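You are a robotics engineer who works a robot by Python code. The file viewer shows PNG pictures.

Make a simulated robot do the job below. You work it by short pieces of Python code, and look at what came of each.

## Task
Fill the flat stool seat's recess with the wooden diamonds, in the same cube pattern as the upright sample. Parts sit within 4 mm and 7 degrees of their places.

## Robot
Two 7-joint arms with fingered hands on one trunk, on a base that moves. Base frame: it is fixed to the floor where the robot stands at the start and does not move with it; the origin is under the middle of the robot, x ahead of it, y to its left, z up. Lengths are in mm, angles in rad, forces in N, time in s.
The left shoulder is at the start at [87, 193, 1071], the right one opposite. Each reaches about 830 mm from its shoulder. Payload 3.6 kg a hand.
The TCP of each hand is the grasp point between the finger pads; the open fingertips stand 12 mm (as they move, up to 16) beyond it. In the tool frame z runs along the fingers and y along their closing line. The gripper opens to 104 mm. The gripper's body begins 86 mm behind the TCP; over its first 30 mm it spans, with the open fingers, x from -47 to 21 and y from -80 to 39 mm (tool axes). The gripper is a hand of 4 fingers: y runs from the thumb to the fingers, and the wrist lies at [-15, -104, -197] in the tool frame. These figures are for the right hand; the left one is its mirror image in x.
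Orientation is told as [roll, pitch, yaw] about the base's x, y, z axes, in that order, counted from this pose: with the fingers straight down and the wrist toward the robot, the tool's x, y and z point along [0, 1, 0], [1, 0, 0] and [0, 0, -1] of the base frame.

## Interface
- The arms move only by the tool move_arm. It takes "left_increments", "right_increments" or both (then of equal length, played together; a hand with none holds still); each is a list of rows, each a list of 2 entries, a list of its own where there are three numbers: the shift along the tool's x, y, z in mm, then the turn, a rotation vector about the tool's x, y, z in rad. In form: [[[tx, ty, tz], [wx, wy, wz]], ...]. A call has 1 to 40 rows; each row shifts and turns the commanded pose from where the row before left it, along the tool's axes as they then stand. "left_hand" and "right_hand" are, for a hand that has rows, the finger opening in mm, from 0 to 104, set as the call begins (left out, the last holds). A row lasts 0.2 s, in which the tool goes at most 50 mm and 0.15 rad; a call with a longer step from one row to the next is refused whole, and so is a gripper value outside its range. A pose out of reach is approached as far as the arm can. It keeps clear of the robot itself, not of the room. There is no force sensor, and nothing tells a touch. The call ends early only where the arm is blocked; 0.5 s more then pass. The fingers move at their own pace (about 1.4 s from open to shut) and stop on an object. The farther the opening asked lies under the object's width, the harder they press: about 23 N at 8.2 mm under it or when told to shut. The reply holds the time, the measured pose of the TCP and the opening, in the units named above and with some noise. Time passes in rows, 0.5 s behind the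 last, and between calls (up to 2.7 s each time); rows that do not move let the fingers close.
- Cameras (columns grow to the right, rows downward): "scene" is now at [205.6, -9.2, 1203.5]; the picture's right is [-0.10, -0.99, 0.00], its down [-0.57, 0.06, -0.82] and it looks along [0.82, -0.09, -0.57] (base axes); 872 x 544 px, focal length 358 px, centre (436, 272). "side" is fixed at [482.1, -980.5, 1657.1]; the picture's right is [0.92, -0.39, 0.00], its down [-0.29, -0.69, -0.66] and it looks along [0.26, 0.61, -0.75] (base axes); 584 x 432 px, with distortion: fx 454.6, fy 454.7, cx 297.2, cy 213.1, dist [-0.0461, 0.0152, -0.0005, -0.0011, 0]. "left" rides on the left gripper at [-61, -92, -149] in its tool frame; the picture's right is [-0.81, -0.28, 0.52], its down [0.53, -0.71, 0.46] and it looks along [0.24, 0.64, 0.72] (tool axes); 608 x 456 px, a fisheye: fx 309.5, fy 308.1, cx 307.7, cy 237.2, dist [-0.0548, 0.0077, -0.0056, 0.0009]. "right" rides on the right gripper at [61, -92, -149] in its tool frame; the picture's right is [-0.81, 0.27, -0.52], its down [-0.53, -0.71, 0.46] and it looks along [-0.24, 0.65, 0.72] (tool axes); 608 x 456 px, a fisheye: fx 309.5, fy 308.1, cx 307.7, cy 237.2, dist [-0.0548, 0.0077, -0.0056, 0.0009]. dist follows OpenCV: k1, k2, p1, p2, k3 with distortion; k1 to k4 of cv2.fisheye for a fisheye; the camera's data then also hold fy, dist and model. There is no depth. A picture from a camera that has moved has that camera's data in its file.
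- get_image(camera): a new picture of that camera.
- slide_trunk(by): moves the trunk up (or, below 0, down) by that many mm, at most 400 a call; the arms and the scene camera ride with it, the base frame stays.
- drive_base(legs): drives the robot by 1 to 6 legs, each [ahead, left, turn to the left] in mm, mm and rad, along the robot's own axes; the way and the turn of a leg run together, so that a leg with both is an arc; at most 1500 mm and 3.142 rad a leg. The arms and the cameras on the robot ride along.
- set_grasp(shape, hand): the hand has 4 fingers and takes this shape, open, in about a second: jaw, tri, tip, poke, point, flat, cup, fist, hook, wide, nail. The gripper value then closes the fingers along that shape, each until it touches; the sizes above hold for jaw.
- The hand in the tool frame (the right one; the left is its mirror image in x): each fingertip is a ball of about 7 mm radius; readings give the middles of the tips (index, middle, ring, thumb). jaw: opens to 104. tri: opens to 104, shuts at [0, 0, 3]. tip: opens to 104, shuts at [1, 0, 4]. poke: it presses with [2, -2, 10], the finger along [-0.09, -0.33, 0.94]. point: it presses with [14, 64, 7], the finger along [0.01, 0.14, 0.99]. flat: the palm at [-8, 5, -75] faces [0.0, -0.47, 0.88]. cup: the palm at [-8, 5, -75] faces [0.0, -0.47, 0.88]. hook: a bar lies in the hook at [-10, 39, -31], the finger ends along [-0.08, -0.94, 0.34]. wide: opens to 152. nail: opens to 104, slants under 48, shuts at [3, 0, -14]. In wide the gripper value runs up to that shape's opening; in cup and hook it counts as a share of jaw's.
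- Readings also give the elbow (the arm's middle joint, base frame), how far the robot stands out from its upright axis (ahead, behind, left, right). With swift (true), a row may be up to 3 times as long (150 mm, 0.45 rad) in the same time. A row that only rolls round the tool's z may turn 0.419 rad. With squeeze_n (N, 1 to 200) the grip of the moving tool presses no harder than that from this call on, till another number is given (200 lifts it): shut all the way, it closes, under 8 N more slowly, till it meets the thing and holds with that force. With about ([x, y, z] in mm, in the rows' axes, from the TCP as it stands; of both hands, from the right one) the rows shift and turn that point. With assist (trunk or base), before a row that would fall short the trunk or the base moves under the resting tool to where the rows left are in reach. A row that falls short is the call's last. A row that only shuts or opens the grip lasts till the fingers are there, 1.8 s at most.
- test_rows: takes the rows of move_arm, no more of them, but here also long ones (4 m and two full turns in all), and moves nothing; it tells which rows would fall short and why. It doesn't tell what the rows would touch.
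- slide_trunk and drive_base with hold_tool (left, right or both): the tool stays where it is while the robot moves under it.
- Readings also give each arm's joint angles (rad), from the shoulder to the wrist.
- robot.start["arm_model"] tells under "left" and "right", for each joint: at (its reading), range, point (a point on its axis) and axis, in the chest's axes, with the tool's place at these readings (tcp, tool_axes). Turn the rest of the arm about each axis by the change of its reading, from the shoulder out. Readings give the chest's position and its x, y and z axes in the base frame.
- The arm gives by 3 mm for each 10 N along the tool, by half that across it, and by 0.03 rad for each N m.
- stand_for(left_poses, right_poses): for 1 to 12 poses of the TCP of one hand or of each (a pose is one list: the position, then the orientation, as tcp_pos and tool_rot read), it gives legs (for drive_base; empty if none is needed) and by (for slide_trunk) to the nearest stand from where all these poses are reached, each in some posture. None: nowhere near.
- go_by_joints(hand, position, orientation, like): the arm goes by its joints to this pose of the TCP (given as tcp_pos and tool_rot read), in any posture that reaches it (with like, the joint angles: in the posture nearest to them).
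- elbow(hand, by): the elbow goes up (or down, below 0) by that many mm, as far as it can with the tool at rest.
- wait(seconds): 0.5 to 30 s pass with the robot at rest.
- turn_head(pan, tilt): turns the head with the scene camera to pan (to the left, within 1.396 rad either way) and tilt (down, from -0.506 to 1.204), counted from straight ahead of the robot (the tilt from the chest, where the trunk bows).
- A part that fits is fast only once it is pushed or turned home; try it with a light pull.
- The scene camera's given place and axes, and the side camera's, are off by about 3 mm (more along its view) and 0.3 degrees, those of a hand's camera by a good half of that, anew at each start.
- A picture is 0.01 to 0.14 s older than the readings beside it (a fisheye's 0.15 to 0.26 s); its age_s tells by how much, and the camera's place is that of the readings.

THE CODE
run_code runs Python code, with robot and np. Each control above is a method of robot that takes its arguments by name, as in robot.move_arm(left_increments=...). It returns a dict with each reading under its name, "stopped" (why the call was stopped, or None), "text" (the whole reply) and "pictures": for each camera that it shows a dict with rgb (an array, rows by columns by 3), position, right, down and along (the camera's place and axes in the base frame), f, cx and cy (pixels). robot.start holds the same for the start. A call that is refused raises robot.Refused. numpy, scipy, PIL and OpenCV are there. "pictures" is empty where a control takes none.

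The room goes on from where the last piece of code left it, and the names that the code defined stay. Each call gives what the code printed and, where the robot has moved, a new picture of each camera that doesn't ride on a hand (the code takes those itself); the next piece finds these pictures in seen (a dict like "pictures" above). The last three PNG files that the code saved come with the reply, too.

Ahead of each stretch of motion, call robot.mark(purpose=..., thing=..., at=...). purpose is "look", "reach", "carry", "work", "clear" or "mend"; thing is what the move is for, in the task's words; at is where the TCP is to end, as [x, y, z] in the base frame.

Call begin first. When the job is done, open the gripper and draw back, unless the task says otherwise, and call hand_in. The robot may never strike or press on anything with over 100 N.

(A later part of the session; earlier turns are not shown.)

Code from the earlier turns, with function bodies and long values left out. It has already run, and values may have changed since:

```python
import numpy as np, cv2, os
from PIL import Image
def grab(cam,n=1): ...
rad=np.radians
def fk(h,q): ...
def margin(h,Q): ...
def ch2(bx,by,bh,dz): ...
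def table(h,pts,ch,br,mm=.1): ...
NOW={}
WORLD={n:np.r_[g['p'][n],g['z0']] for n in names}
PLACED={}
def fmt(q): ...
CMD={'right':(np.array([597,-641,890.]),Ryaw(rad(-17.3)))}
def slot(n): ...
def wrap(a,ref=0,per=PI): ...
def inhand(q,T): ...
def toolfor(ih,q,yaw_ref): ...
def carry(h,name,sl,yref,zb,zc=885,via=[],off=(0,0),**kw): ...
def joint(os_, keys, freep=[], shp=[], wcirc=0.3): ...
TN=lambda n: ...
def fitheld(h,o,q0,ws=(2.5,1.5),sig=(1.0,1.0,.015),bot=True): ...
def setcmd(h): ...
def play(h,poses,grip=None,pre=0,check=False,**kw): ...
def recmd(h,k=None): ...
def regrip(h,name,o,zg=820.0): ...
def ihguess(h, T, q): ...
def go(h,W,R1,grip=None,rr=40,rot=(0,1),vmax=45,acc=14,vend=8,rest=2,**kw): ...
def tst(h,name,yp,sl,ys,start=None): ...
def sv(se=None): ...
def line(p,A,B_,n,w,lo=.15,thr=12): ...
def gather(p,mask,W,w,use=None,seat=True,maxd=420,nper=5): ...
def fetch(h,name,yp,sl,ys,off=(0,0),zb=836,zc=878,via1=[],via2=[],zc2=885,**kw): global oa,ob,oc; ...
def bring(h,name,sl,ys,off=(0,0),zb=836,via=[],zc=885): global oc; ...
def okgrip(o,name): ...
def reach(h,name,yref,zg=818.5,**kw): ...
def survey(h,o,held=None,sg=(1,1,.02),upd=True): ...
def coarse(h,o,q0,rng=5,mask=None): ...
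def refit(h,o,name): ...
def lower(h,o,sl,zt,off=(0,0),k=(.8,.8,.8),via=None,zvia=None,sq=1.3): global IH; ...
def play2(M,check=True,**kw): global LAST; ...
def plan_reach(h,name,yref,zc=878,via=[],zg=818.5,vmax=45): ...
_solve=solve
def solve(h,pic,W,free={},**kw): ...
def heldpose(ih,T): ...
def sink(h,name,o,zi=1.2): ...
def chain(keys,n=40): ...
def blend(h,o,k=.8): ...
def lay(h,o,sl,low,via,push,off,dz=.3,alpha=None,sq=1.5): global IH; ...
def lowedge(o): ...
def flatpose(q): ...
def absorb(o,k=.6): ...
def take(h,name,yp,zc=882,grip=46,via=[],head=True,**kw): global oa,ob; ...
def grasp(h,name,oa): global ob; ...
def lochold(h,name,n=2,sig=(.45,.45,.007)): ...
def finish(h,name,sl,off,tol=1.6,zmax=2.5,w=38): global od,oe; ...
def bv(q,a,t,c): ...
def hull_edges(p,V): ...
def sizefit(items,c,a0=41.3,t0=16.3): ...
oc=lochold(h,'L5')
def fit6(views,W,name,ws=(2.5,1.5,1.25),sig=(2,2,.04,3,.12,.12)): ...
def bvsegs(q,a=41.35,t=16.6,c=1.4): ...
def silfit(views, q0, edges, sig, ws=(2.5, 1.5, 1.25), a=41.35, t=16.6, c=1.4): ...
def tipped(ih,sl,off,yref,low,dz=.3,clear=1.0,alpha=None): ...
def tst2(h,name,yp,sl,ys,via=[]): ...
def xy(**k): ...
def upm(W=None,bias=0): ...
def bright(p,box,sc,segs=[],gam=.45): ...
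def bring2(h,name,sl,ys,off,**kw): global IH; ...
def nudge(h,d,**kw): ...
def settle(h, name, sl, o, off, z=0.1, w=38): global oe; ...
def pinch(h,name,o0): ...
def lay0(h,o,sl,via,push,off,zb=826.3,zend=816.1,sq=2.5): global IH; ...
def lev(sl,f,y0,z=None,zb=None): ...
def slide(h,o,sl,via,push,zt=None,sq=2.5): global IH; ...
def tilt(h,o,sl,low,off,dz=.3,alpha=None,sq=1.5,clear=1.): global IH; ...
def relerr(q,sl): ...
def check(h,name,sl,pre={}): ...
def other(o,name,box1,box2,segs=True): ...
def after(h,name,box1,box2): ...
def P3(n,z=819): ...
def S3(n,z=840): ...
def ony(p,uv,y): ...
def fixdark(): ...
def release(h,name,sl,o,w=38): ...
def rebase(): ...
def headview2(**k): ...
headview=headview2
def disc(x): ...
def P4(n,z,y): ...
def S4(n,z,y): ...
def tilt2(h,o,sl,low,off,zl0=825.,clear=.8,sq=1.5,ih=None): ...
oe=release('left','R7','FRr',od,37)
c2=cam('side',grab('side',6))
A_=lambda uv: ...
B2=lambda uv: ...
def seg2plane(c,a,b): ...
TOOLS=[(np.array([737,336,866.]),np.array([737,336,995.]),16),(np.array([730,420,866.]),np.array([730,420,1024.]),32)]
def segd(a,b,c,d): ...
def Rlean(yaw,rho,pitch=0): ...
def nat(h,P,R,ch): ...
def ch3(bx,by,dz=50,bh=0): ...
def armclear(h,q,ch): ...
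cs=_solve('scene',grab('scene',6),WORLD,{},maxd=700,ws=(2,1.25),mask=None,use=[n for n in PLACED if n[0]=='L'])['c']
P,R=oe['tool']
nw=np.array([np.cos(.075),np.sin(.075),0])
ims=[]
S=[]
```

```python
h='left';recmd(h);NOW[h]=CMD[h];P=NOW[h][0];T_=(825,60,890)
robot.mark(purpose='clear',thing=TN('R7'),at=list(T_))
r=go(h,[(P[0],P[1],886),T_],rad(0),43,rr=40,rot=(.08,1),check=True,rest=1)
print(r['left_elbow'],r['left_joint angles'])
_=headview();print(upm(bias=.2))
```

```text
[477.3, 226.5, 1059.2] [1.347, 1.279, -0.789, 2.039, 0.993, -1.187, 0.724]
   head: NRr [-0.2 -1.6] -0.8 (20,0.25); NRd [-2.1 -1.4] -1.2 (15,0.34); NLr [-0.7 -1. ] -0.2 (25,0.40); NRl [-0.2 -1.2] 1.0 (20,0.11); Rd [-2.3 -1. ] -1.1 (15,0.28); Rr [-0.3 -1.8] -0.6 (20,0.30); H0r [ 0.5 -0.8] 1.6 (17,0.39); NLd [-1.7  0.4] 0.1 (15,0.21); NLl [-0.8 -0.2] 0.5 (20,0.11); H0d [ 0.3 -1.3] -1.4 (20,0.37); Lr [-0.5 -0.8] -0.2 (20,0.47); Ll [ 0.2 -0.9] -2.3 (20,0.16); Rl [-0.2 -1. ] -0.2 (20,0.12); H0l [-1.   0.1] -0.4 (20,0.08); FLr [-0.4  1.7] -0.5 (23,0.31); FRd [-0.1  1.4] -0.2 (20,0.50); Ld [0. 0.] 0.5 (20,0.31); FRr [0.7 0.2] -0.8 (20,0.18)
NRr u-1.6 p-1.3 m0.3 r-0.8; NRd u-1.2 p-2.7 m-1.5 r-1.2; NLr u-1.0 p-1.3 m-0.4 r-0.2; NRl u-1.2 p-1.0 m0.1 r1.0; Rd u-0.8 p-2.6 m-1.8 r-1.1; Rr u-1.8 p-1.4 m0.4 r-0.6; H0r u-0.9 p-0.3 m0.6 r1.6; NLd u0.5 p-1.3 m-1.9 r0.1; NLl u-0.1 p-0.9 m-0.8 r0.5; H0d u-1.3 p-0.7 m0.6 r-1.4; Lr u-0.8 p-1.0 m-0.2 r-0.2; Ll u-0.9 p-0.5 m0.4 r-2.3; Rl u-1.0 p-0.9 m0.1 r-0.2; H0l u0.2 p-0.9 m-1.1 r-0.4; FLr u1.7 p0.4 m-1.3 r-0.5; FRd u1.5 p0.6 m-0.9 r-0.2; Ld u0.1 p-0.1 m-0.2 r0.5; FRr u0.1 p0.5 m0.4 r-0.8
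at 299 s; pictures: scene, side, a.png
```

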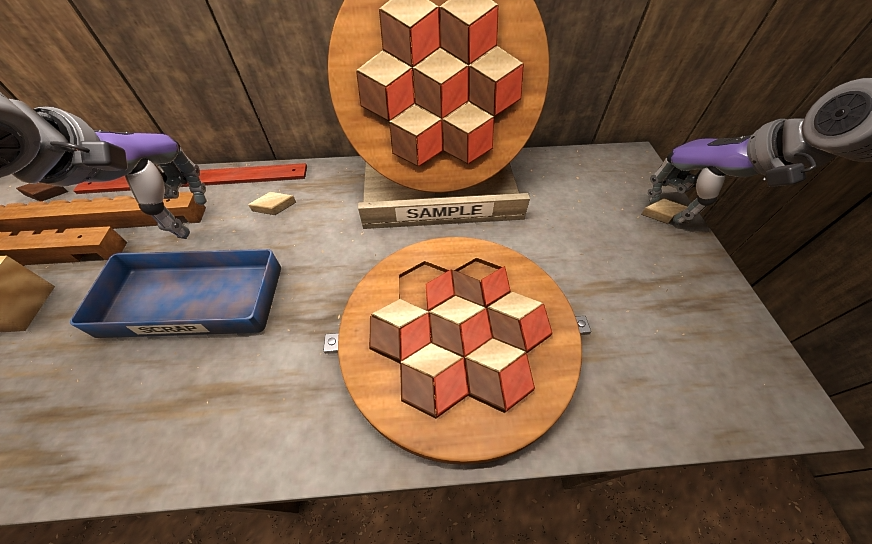

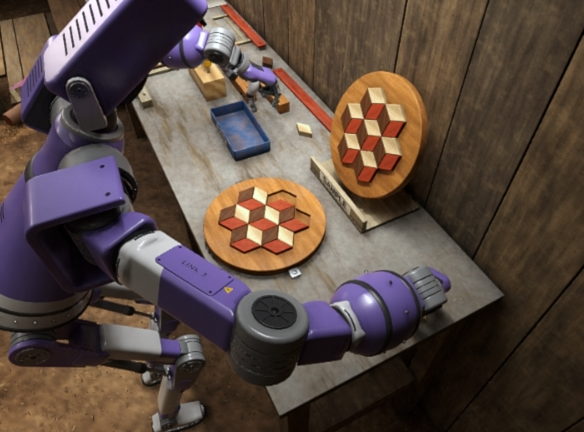

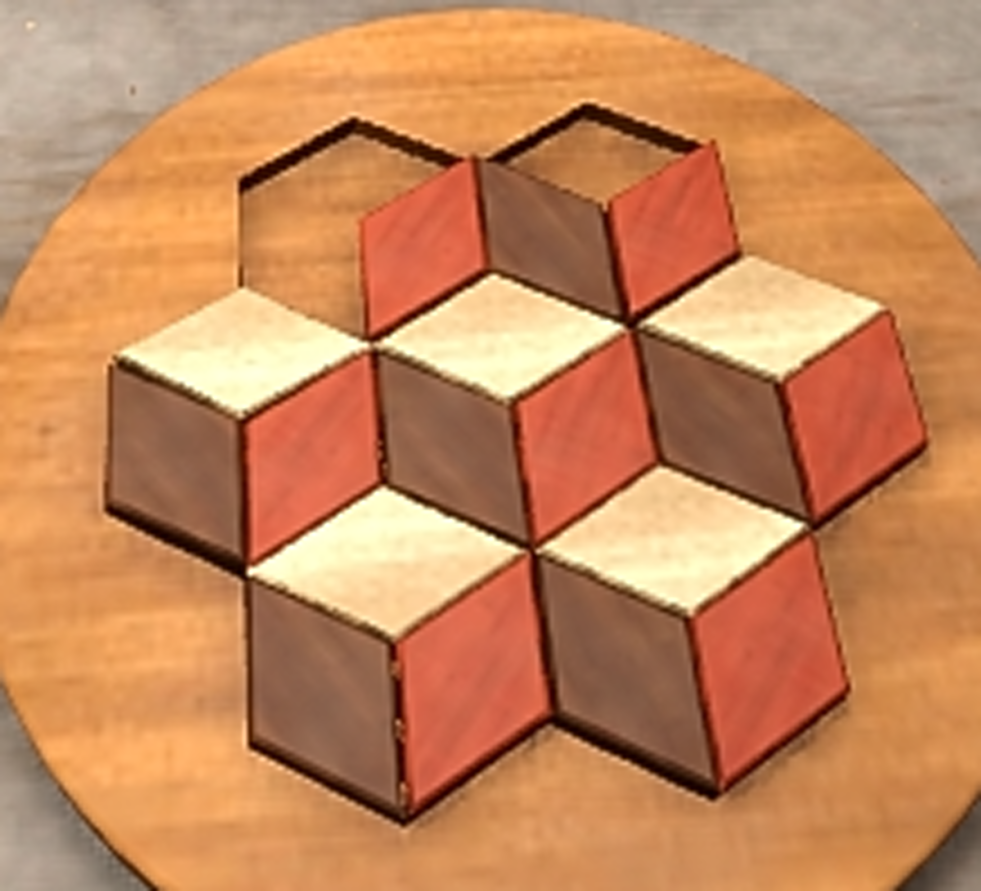

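```python
fixdark()
bring2('right','L1','FRl',34,xy(p=3.8,m=3),zc=880)
```

```text
elbow [627.0, -648.9, 1149.9] [2.299, 0.768, -2.018, 2.169, 0.885, -0.843, 1.112]
right tcp [ 784.2 -315.4  853.8] rpy [ 0.14 -0.03 34.23] vs aim [ 0.7  0.  -0.4] [ 0.14 -0.03 -0.12] d [-0.2  1.1 -1.8] rms 0.33 369
   held [ 783.1 -316.2   94.2  836.1    0.1   -0. ] slip [-0.4 -0.1  0. ] 37 0.3 w 29.0 [0.0, 20.8, 4.4] [-0.8, -25.8, 1.7]
   hover err [4.2 1. ] -0.1
    NRr u-1.8 p-1.5 m0.2 r-0.7; NRd u-1.5 p-2.1 m-0.7 r0.0; NLr u-0.6 p-1.7 m-1.1 r0.4; NRl u-1.3 p-1.1 m0.2 r1.2; Rd u-1.5 p-2.2 m-0.7 r0.5; Rr u-1.9 p-1.8 m0.2 r-0.8; H0r u-0.7 p-0.2 m0.5 r1.6; NLd u-0.2 p-1.8 m-1.6 r-0.1; NLl u-0.3 p-0.8 m-0.6 r0.4; H0d u-0.9 p-0.4 m0.5 r-1.1; Lr u-0.4 p-0.6 m-0.2 r0.1; Ll u-0.9 p-0.4 m0.5 r-2.0; Rl u-0.7 p-0.6 m0.0 r0.2; H0l u0.2 p-0.8 m-1.0 r-0.0; FLr u1.8 p0.5 m-1.3 r-0.2; FRd u1.9 p-0.3 m-2.1 r-0.8; Ld u-0.0 p-0.2 m-0.2 r0.5; FRr u0.1 p0.6 m0.5 r-0.8
at 302 s; pictures: scene, side, b.png
```

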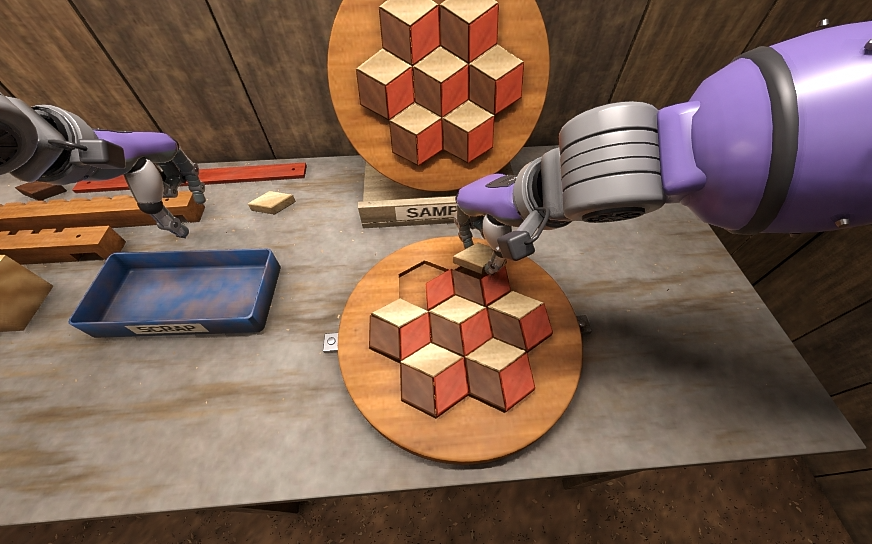

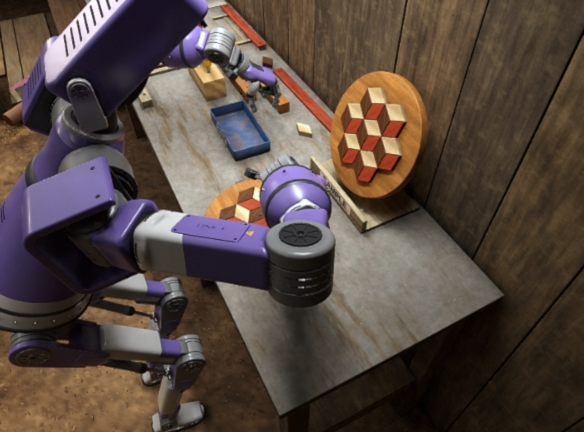

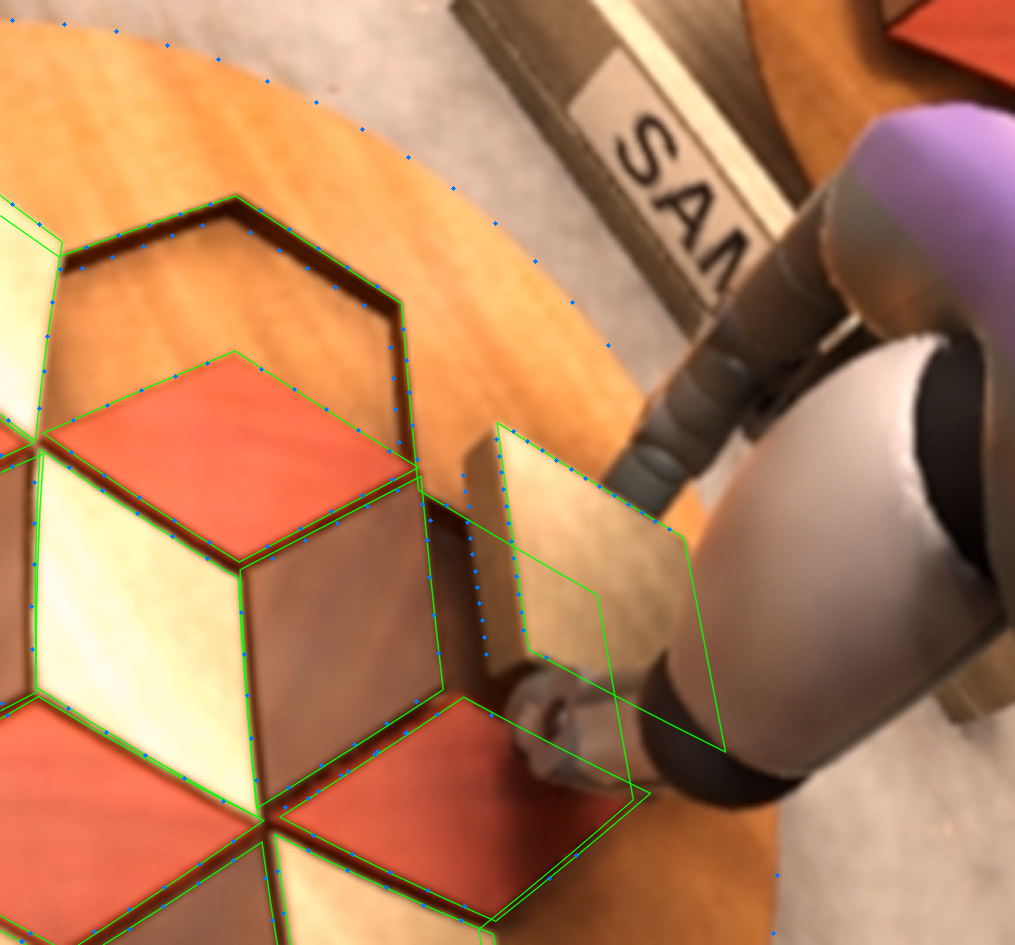

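```python
IH0=oc['ih']
slide('right',oc,'FRl',xy(p=3.4,m=2.2),xy(p=-2.1,m=-1.6),sq=4)
od=check('right','L1','FRl',pre={'FRr':xy(u=0,p=-1),'FRd':xy(u=1.4,m=-1)})
ps=grab('scene',5);Image.fromarray(bright(ps,(420,225,550,325),8,gam=.7)).save('a.png')
```

```text
right tcp [ 778.4 -316.6  845.8] rpy [ 0.12 -0.04 34.14] vs aim [0.5 0.5 0.5] [ 0.12 -0.04 -0.2 ] d [ 1.3  1.2 -1. ] rms 0.31 373
   held [ 777.2 -316.9   94.1  828.1    0.1   -0.1] slip [-0.1  0.4 -0. ] 24 0.17 w 29.0 [0.0, 20.8, 4.4] [-0.1, -25.0, 3.4]
   held u0.4 p-1.2 m-1.6 r-0.2 | lands u0.4 p-1.2 m-1.6 r-0.2 corners [12.2 12.2 12.2 12.3]
    NRr u-1.8 p-1.7 m0.1 r-0.7; NRd u-1.4 p-2.2 m-0.8 r0.1; NLr u-0.4 p-1.6 m-1.2 r0.1; NRl u-1.1 p-1.1 m0.0 r1.0; Rd u-1.5 p-2.4 m-0.9 r0.4; Rr u-2.0 p-1.6 m0.4 r-0.4; H0r u-0.8 p-0.4 m0.3 r1.3; NLd u-0.1 p-1.7 m-1.7 r-0.3; NLl u-0.3 p-0.9 m-0.7 r0.3; H0d u-0.9 p-0.6 m0.3 r-1.0; Lr u-0.4 p-0.7 m-0.3 r0.0; Ll u-0.9 p-0.4 m0.5 r-2.1; Rl u-0.8 p-1.0 m-0.2 r0.4; H0l u0.5 p-0.9 m-1.3 r-0.0; FLr u1.8 p0.4 m-1.4 r-0.2; FRd u1.5 p1.1 m-0.5 r-0.7; Ld u-0.0 p-0.2 m-0.2 r0.4; FRr u-0.1 p-0.6 m-0.4 r-0.0
at 304 s; pictures: scene, side, b.png, c.png, a.png
```

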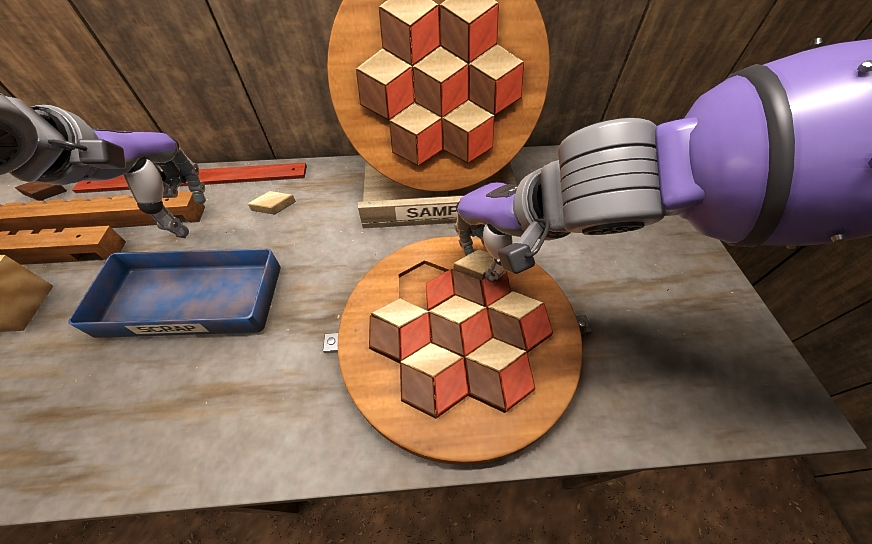

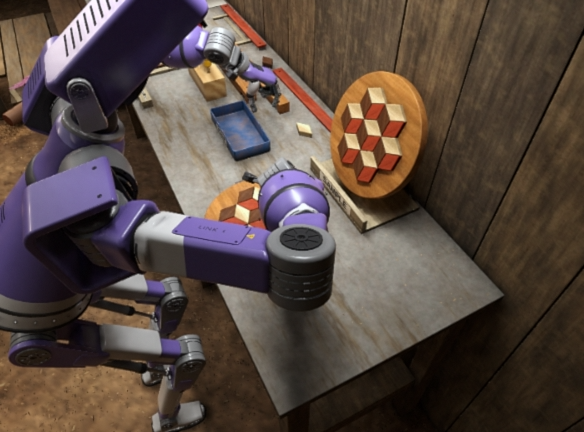

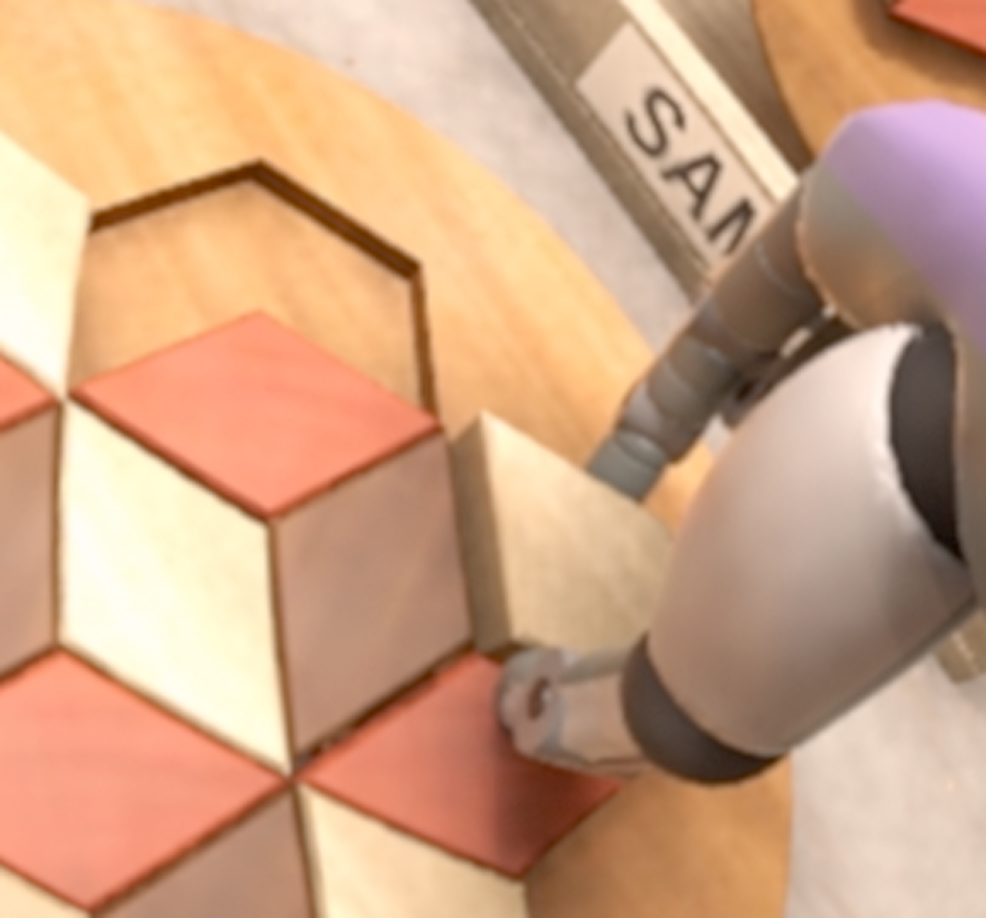

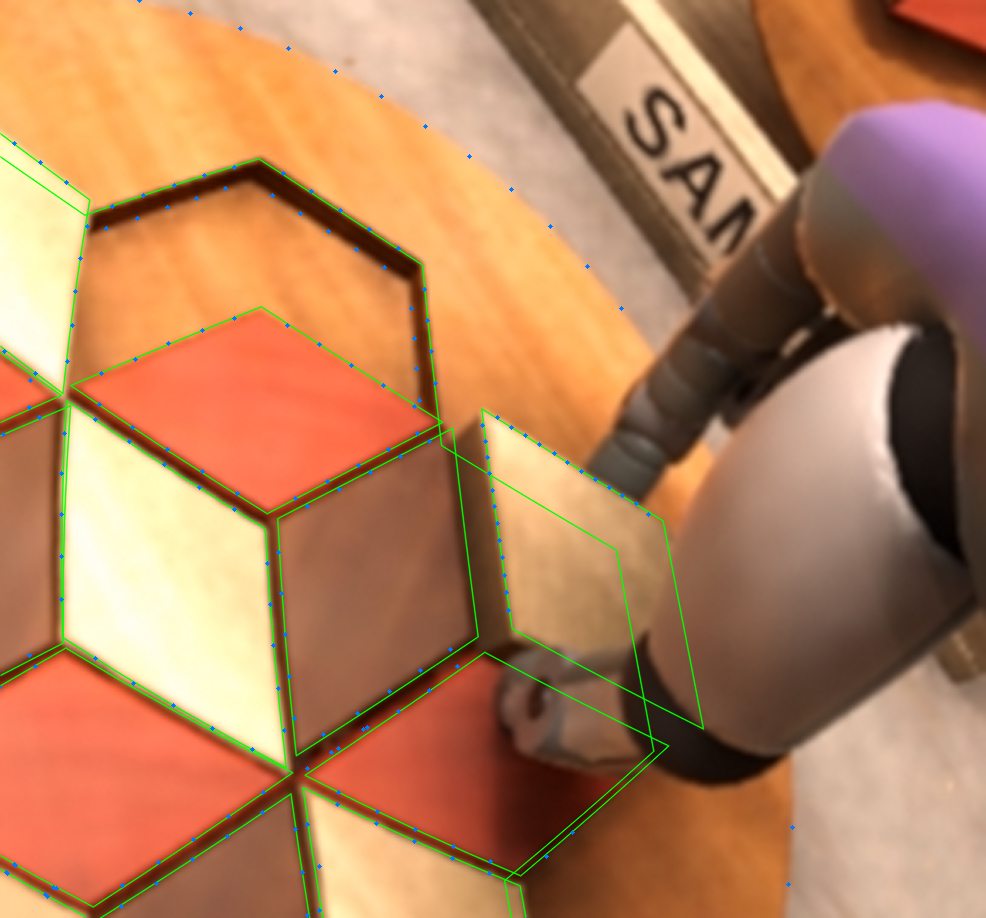

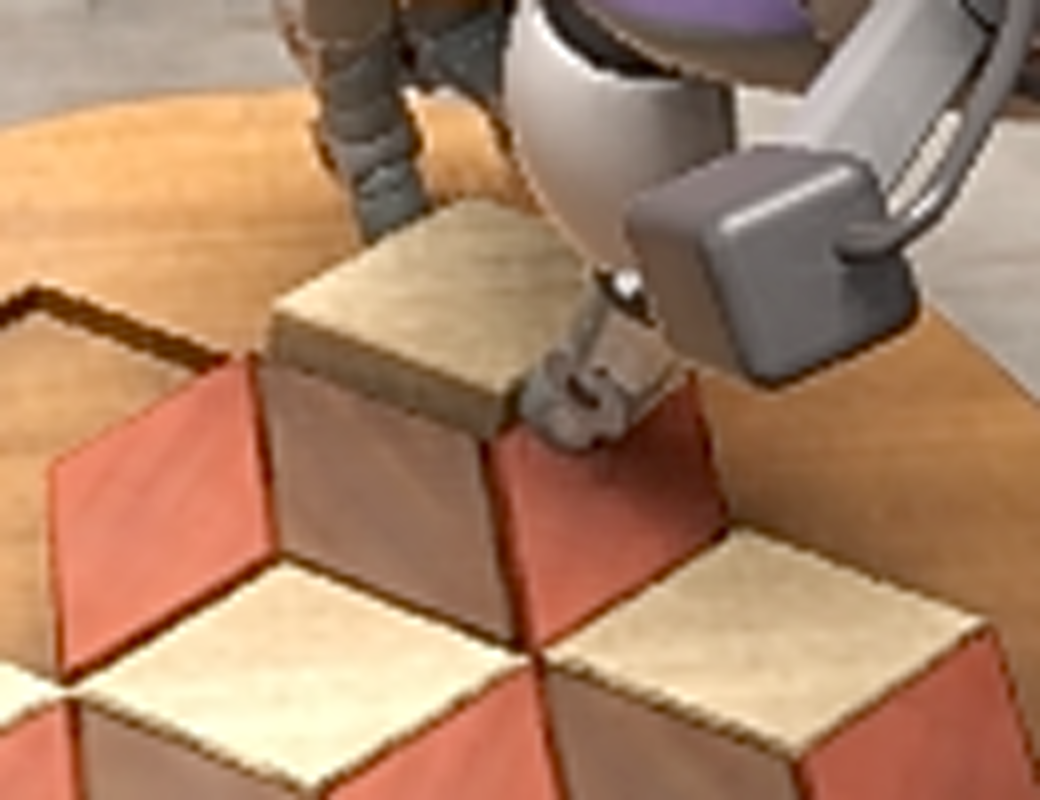

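```python
tilt2('right',od,'FRl','index',xy(p=-.7,m=-1.0),sq=2)
od=check('right','L1','FRl')
ps=grab('scene',5);Image.fromarray(bright(ps,(420,225,550,325),8,gam=.7)).save('a.png')
```

```text
dz 4.25
   tilt 10.8 low finger at 825.2
right tcp [ 782.1 -314.2  841. ] rpy [-0.27 10.71 34.45] vs aim [0.2 0.3 0.4] [-0.28 -0.04  0.09] d [ 0.8  0.6 -1.8] rms 0.33 361
   held [ 781.  -315.    94.4  823.6   -6.3    8.6] slip [ 0.2 -0.3 -0. ] 26 0.21 w 30.5 [0.0, 20.8, 4.4] [-0.3, -26.2, 3.0]
   held u2.0 p3.0 m1.0 r0.1 | lands u0.2 p-0.3 m-0.6 r0.1 corners [ 4.5  4.8 11.1 11.4]
    NRr u-1.7 p-1.8 m-0.1 r-0.8; NRd u-1.6 p-2.4 m-0.8 r0.0; NLr u-0.6 p-1.6 m-1.0 r0.0; NRl u-1.2 p-1.1 m0.0 r1.0; Rd u-1.5 p-2.3 m-0.8 r0.5; Rr u-1.9 p-1.6 m0.4 r-0.5; H0r u-0.8 p-0.3 m0.4 r1.4; NLd u-0.0 p-1.8 m-1.7 r-0.2; NLl u-0.2 p-0.9 m-0.7 r0.3; H0d u-0.9 p-0.4 m0.4 r-1.2; Lr u-0.5 p-1.0 m-0.5 r-0.0; Ll u-0.7 p-0.5 m0.1 r-2.3; Rl u-1.0 p-1.0 m0.0 r-0.0; H0l u0.4 p-0.9 m-1.3 r-0.2; FLr u1.9 p0.5 m-1.4 r-0.0; FRd u2.3 p0.1 m-2.2 r0.3; Ld u0.0 p-0.1 m-0.2 r0.6; FRr u0.2 p-0.3 m-0.6 r-0.2
at 306 s; pictures: scene, side, b.png, c.png, a.png
```

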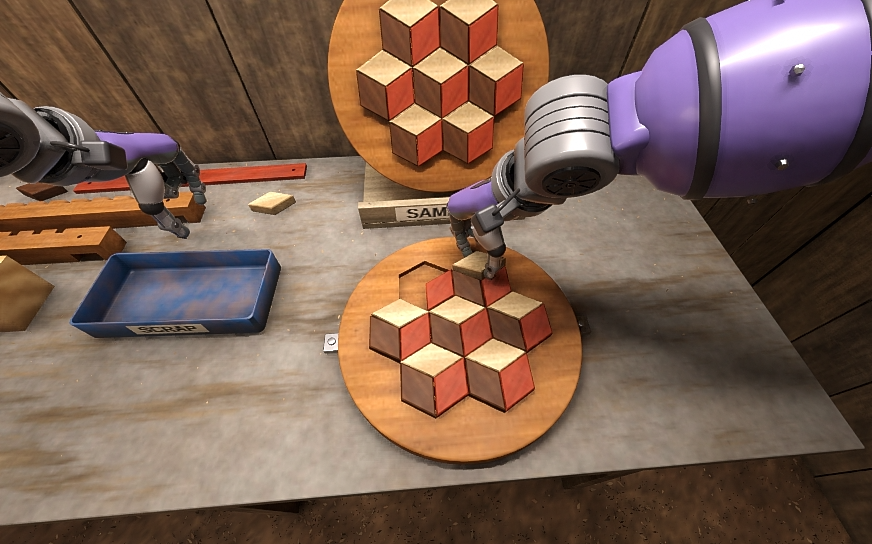

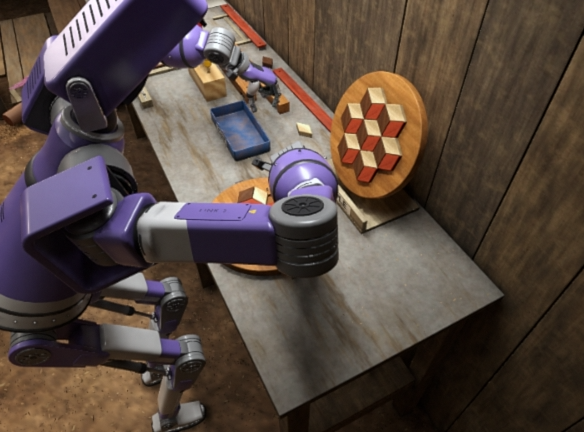

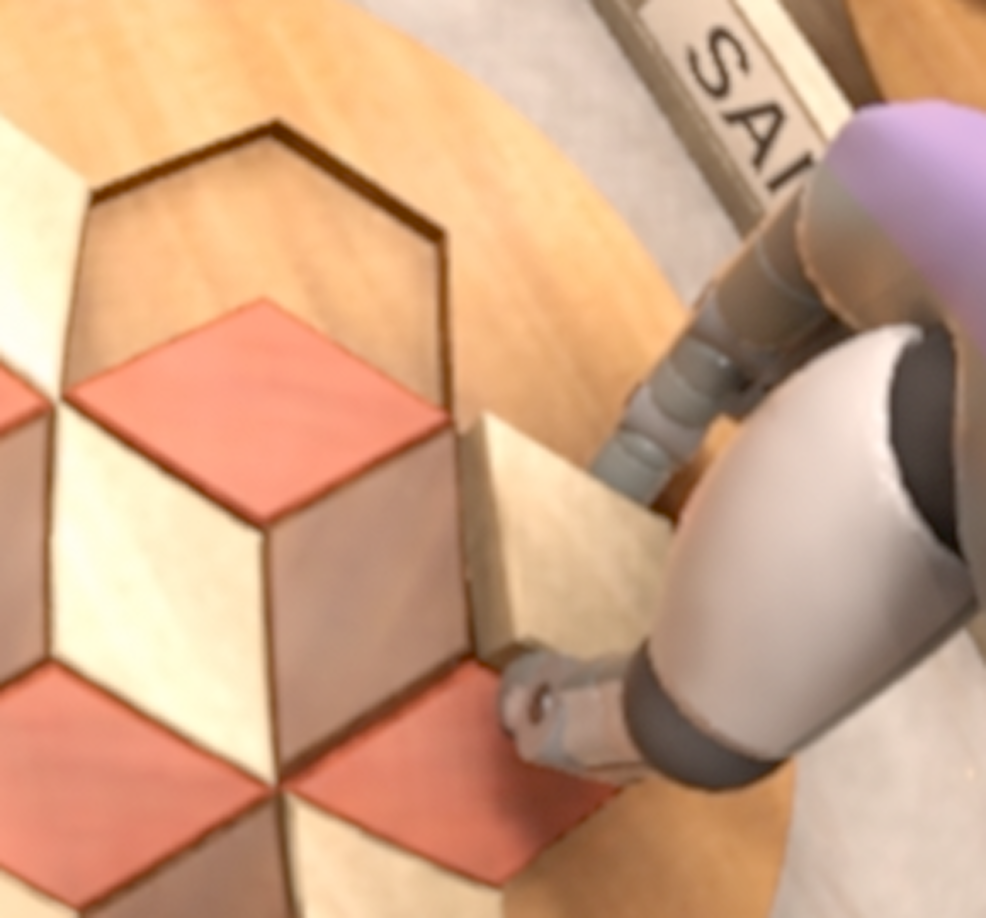

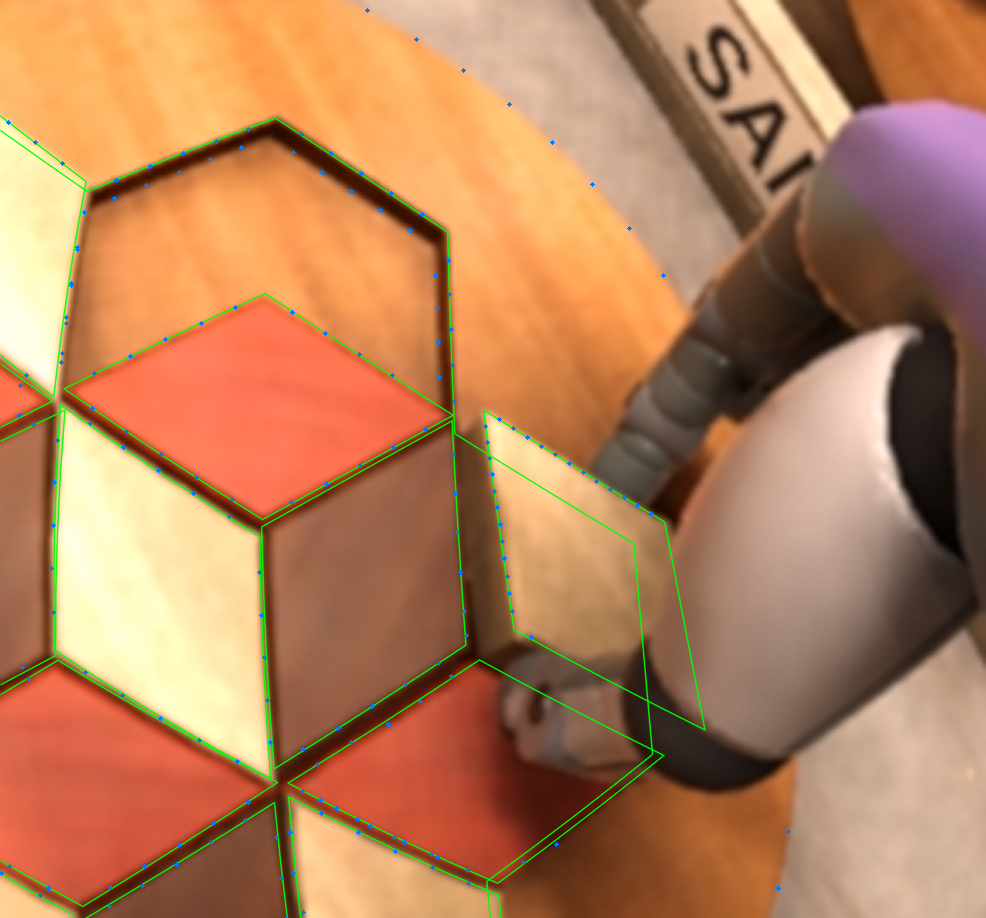

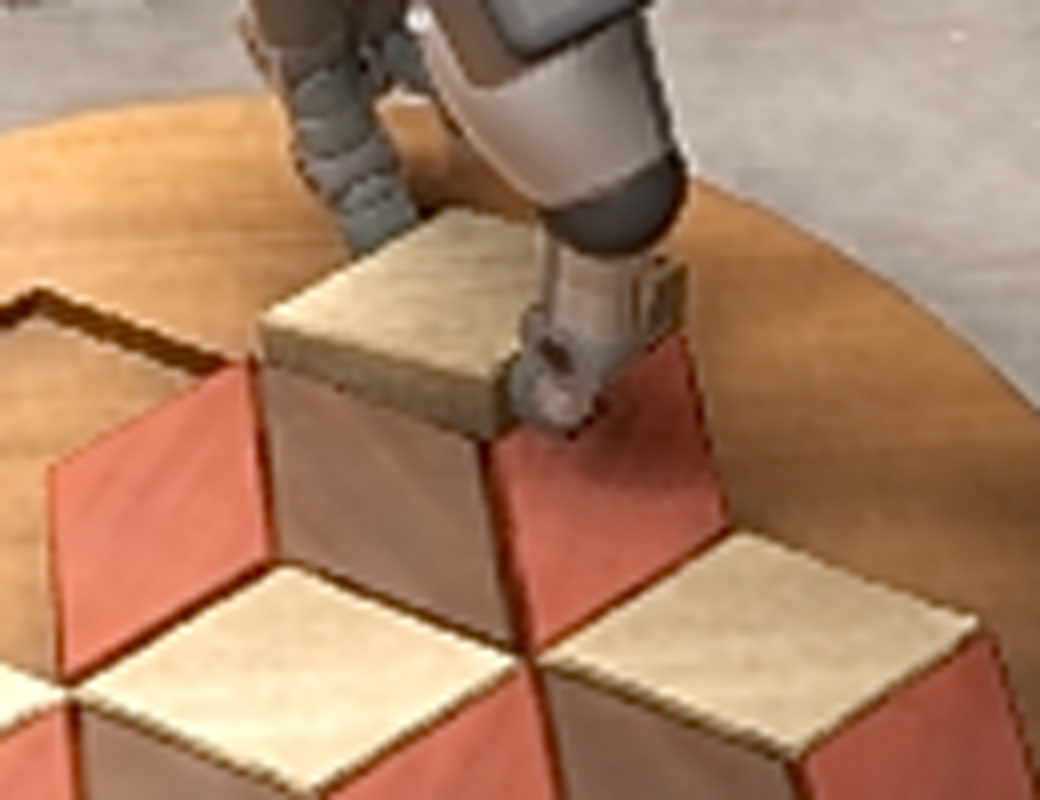

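```python
oe=release('right','L1','FRl',od,38)
ps=grab('scene',5);Image.fromarray(bright(ps,(420,225,550,325),8,gam=.7)).save('a.png')
```

```text
right tcp [ 782.  -314.4  841.5] rpy [-0.26 10.63 34.4 ] vs aim [-0.1 -0.2  0.5] [ 0.01 -0.08 -0.05] vs cmd [0.9 0.6 1. ] d [ 0.8  0.4 -1.6] rms 0.35 336 {'seat': 57} {}
   released L1 FRl u-0.9 p0.2 m1.1 r-0.1 24 0.38 36.4 [0.5, 24.7, 4.1] [-0.2, -27.8, 2.4]
at 307 s; pictures: scene, side, b.png, c.png, a.png
```

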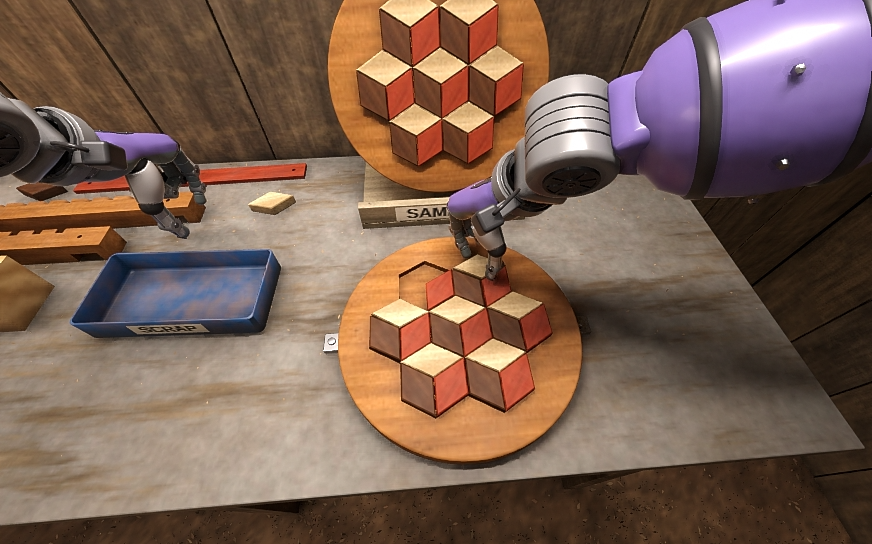

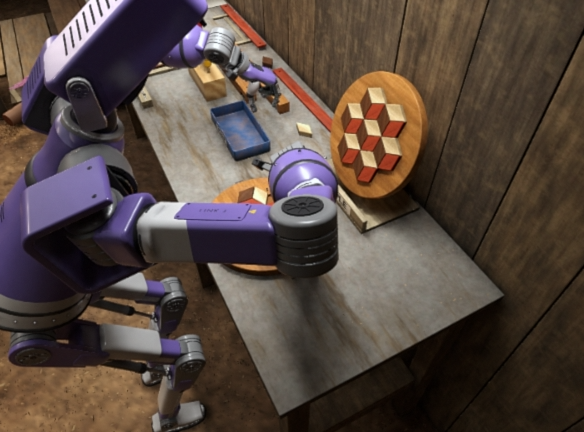

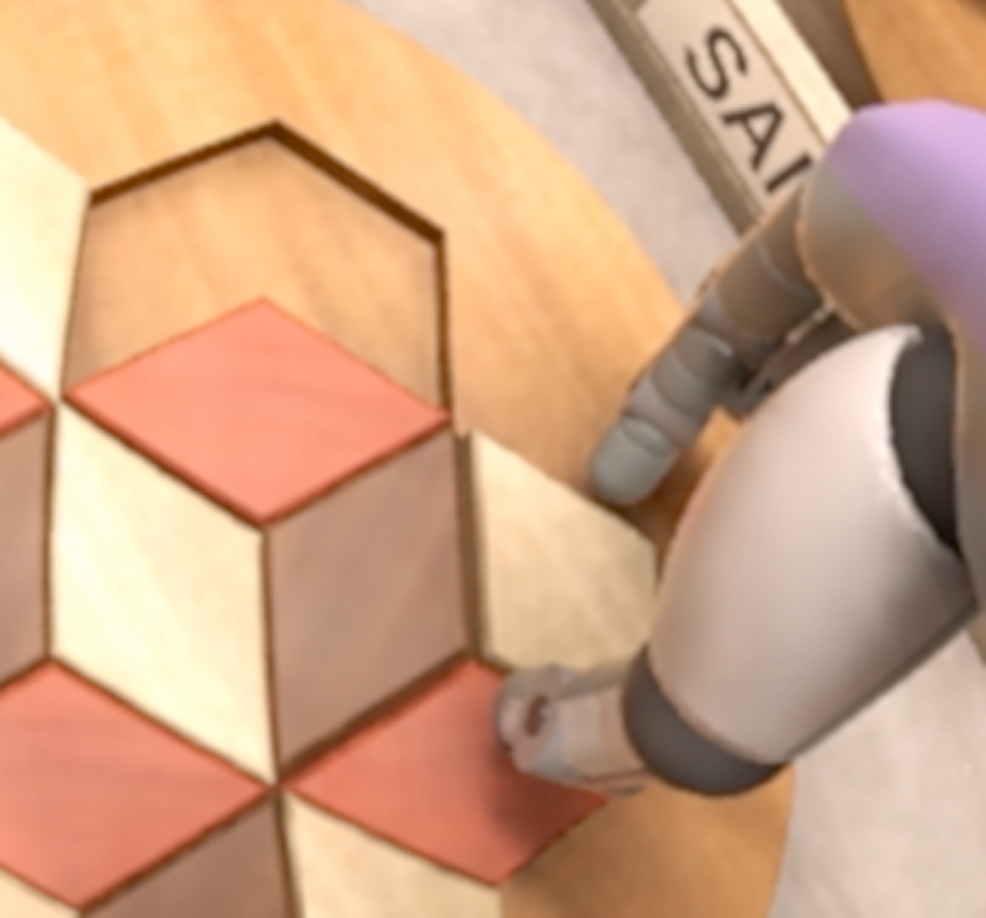

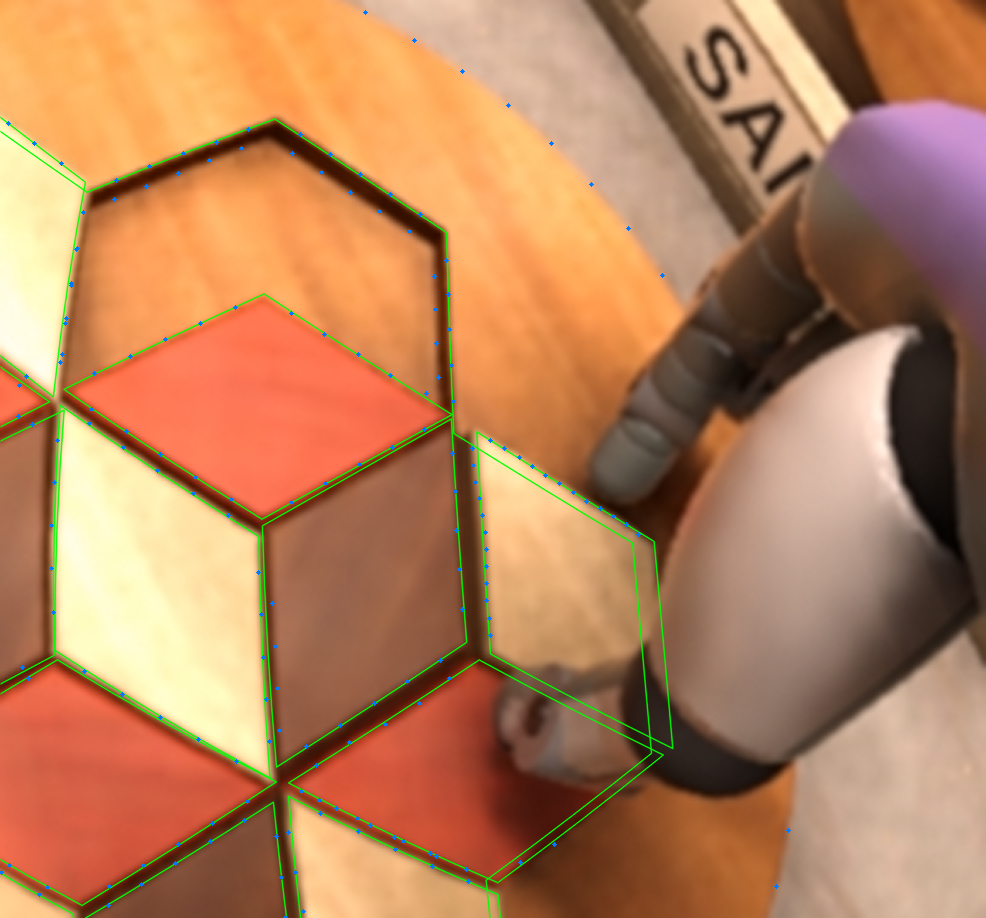

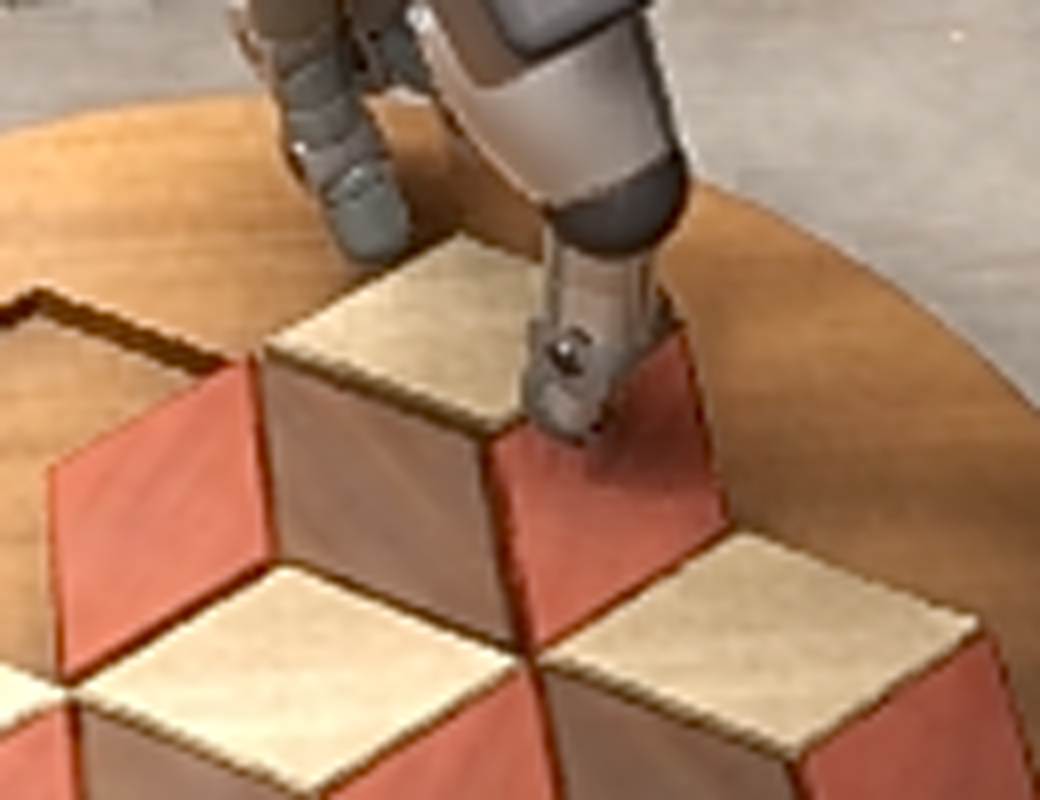

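```python
h='right';recmd(h);NOW[h]=CMD[h];P=NOW[h][0];T_=(720,-640,950)
robot.mark(purpose='clear',thing=TN('L1'),at=list(T_))
r=go(h,[(P[0],P[1],890),T_],rad(10),70,rr=40,rot=(.08,1),check=True,rest=1)
print(r['right_elbow'],r['right_joint angles'])
_=headview();print(upm(bias=.2))
q=WORLD['D7'];robot.mark(purpose='reach',thing=TN('D7'),at=[round(float(q[0]),1),round(float(q[1]),1),818.2])
r=robot.drive_base(legs=[[50,55,0]]);LAST=r;print(r['text'])
```

```text
[351.6, -759.2, 1090.4] [2.587, 1.799, -1.859, 2.197, 1.431, -1.14, 0.257]
   head: NRr [-0.2 -1.7] -0.6 (20,0.26); NRd [-2.1 -1.4] -1.1 (15,0.34); NLr [-0.7 -1. ] 0.0 (25,0.39); NRl [-0.2 -1.2] 1.1 (20,0.11); Rd [-2.  -1.1] -0.9 (15,0.30); Rr [-0.  -1.8] -0.8 (20,0.26); H0r [-0.1 -1. ] 0.7 (20,0.48); NLd [-1.6  0.5] 0.2 (15,0.20); NLl [-0.7 -0.2] 0.3 (20,0.15); H0d [ 0.4 -1.1] -1.6 (20,0.37); Lr [-0.5 -0.8] -0.4 (20,0.44); Ll [ 0.3 -0.9] -2.5 (20,0.17); Rl [-0.  -1.1] -0.1 (20,0.18); H0l [-0.9  0.2] -0.1 (20,0.10); FLr [-0.2  1.6] -0.4 (24,0.31); FRd [-0.   1.4] 0.2 (20,0.42); Ld [0.2 0.3] 1.1 (21,0.33); FRr [-0.2 -0.6] -1.0 (20,0.30); FRl [ 1.1 -0.9] -0.6 (20,0.13)
NRr u-1.7 p-1.3 m0.4 r-0.6; NRd u-1.2 p-2.7 m-1.5 r-1.1; NLr u-0.9 p-1.3 m-0.4 r0.0; NRl u-1.2 p-1.0 m0.1 r1.1; Rd u-0.9 p-2.5 m-1.6 r-0.9; Rr u-1.8 p-1.2 m0.6 r-0.8; H0r u-1.0 p-0.8 m0.2 r0.7; NLd u0.6 p-1.2 m-1.8 r0.2; NLl u-0.2 p-0.9 m-0.7 r0.3; H0d u-1.1 p-0.5 m0.7 r-1.6; Lr u-0.7 p-1.0 m-0.3 r-0.4; Ll u-0.9 p-0.4 m0.5 r-2.5; Rl u-1.1 p-0.8 m0.3 r-0.1; H0l u0.3 p-0.8 m-1.1 r-0.1; FLr u1.6 p0.5 m-1.1 r-0.4; FRd u1.4 p0.6 m-0.8 r0.2; Ld u0.3 p0.2 m-0.1 r1.1; FRr u-0.6 p-0.7 m-0.1 r-1.0; FRl u-1.0 p0.2 m1.2 r-0.6
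time_s: 311.6
left_tcp_pos: [874.7, 113.9, 891.0]
left_tool_rot: [-0.001, 0.003, 0.002]
left_width: 41.7
left_shape: tip
left_fingertips: [[0.1, 29.3, 3.6], [9.2, -4.1, -47.5], [24.5, -7.5, -55.5], [-0.2, -29.5, 4.3]]
left_joint angles: [1.391, 1.292, -0.836, 2.04, 1.0, -1.176, 0.733]
left_elbow: [525.2, 280.3, 1063.9]
right_tcp_pos: [771.2, -584.7, 951.0]
right_tool_rot: [-0.001, 0.002, 0.18]
right_width: 70.5
right_shape: tip
right_fingertips: [[-0.5, 42.2, 3.7], [-9.0, -3.4, -47.0], [-25.0, -6.7, -56.3], [0.5, -43.1, 2.6]]
right_joint angles: [2.587, 1.799, -1.859, 2.199, 1.429, -1.14, 0.257]
right_elbow: [400.4, -707.9, 1092.8]
trunk travel left (down, up): [-352.0, 184.0]
robot x, y, heading: [358.2, -199.8, 0.002]
stands out: [570.0, 273.0, 559.0, 566.0]
chest position: [418.9, -202.4, 1130.9]
chest axes: [[0.8525, 0.0014, -0.5228], [-0.0019, 1.0, -0.0003], [0.5228, 0.0013, 0.8525]]
head pan, tilt: [-0.002, 0.948]
at 312 s; pictures: scene, side, a.png
```

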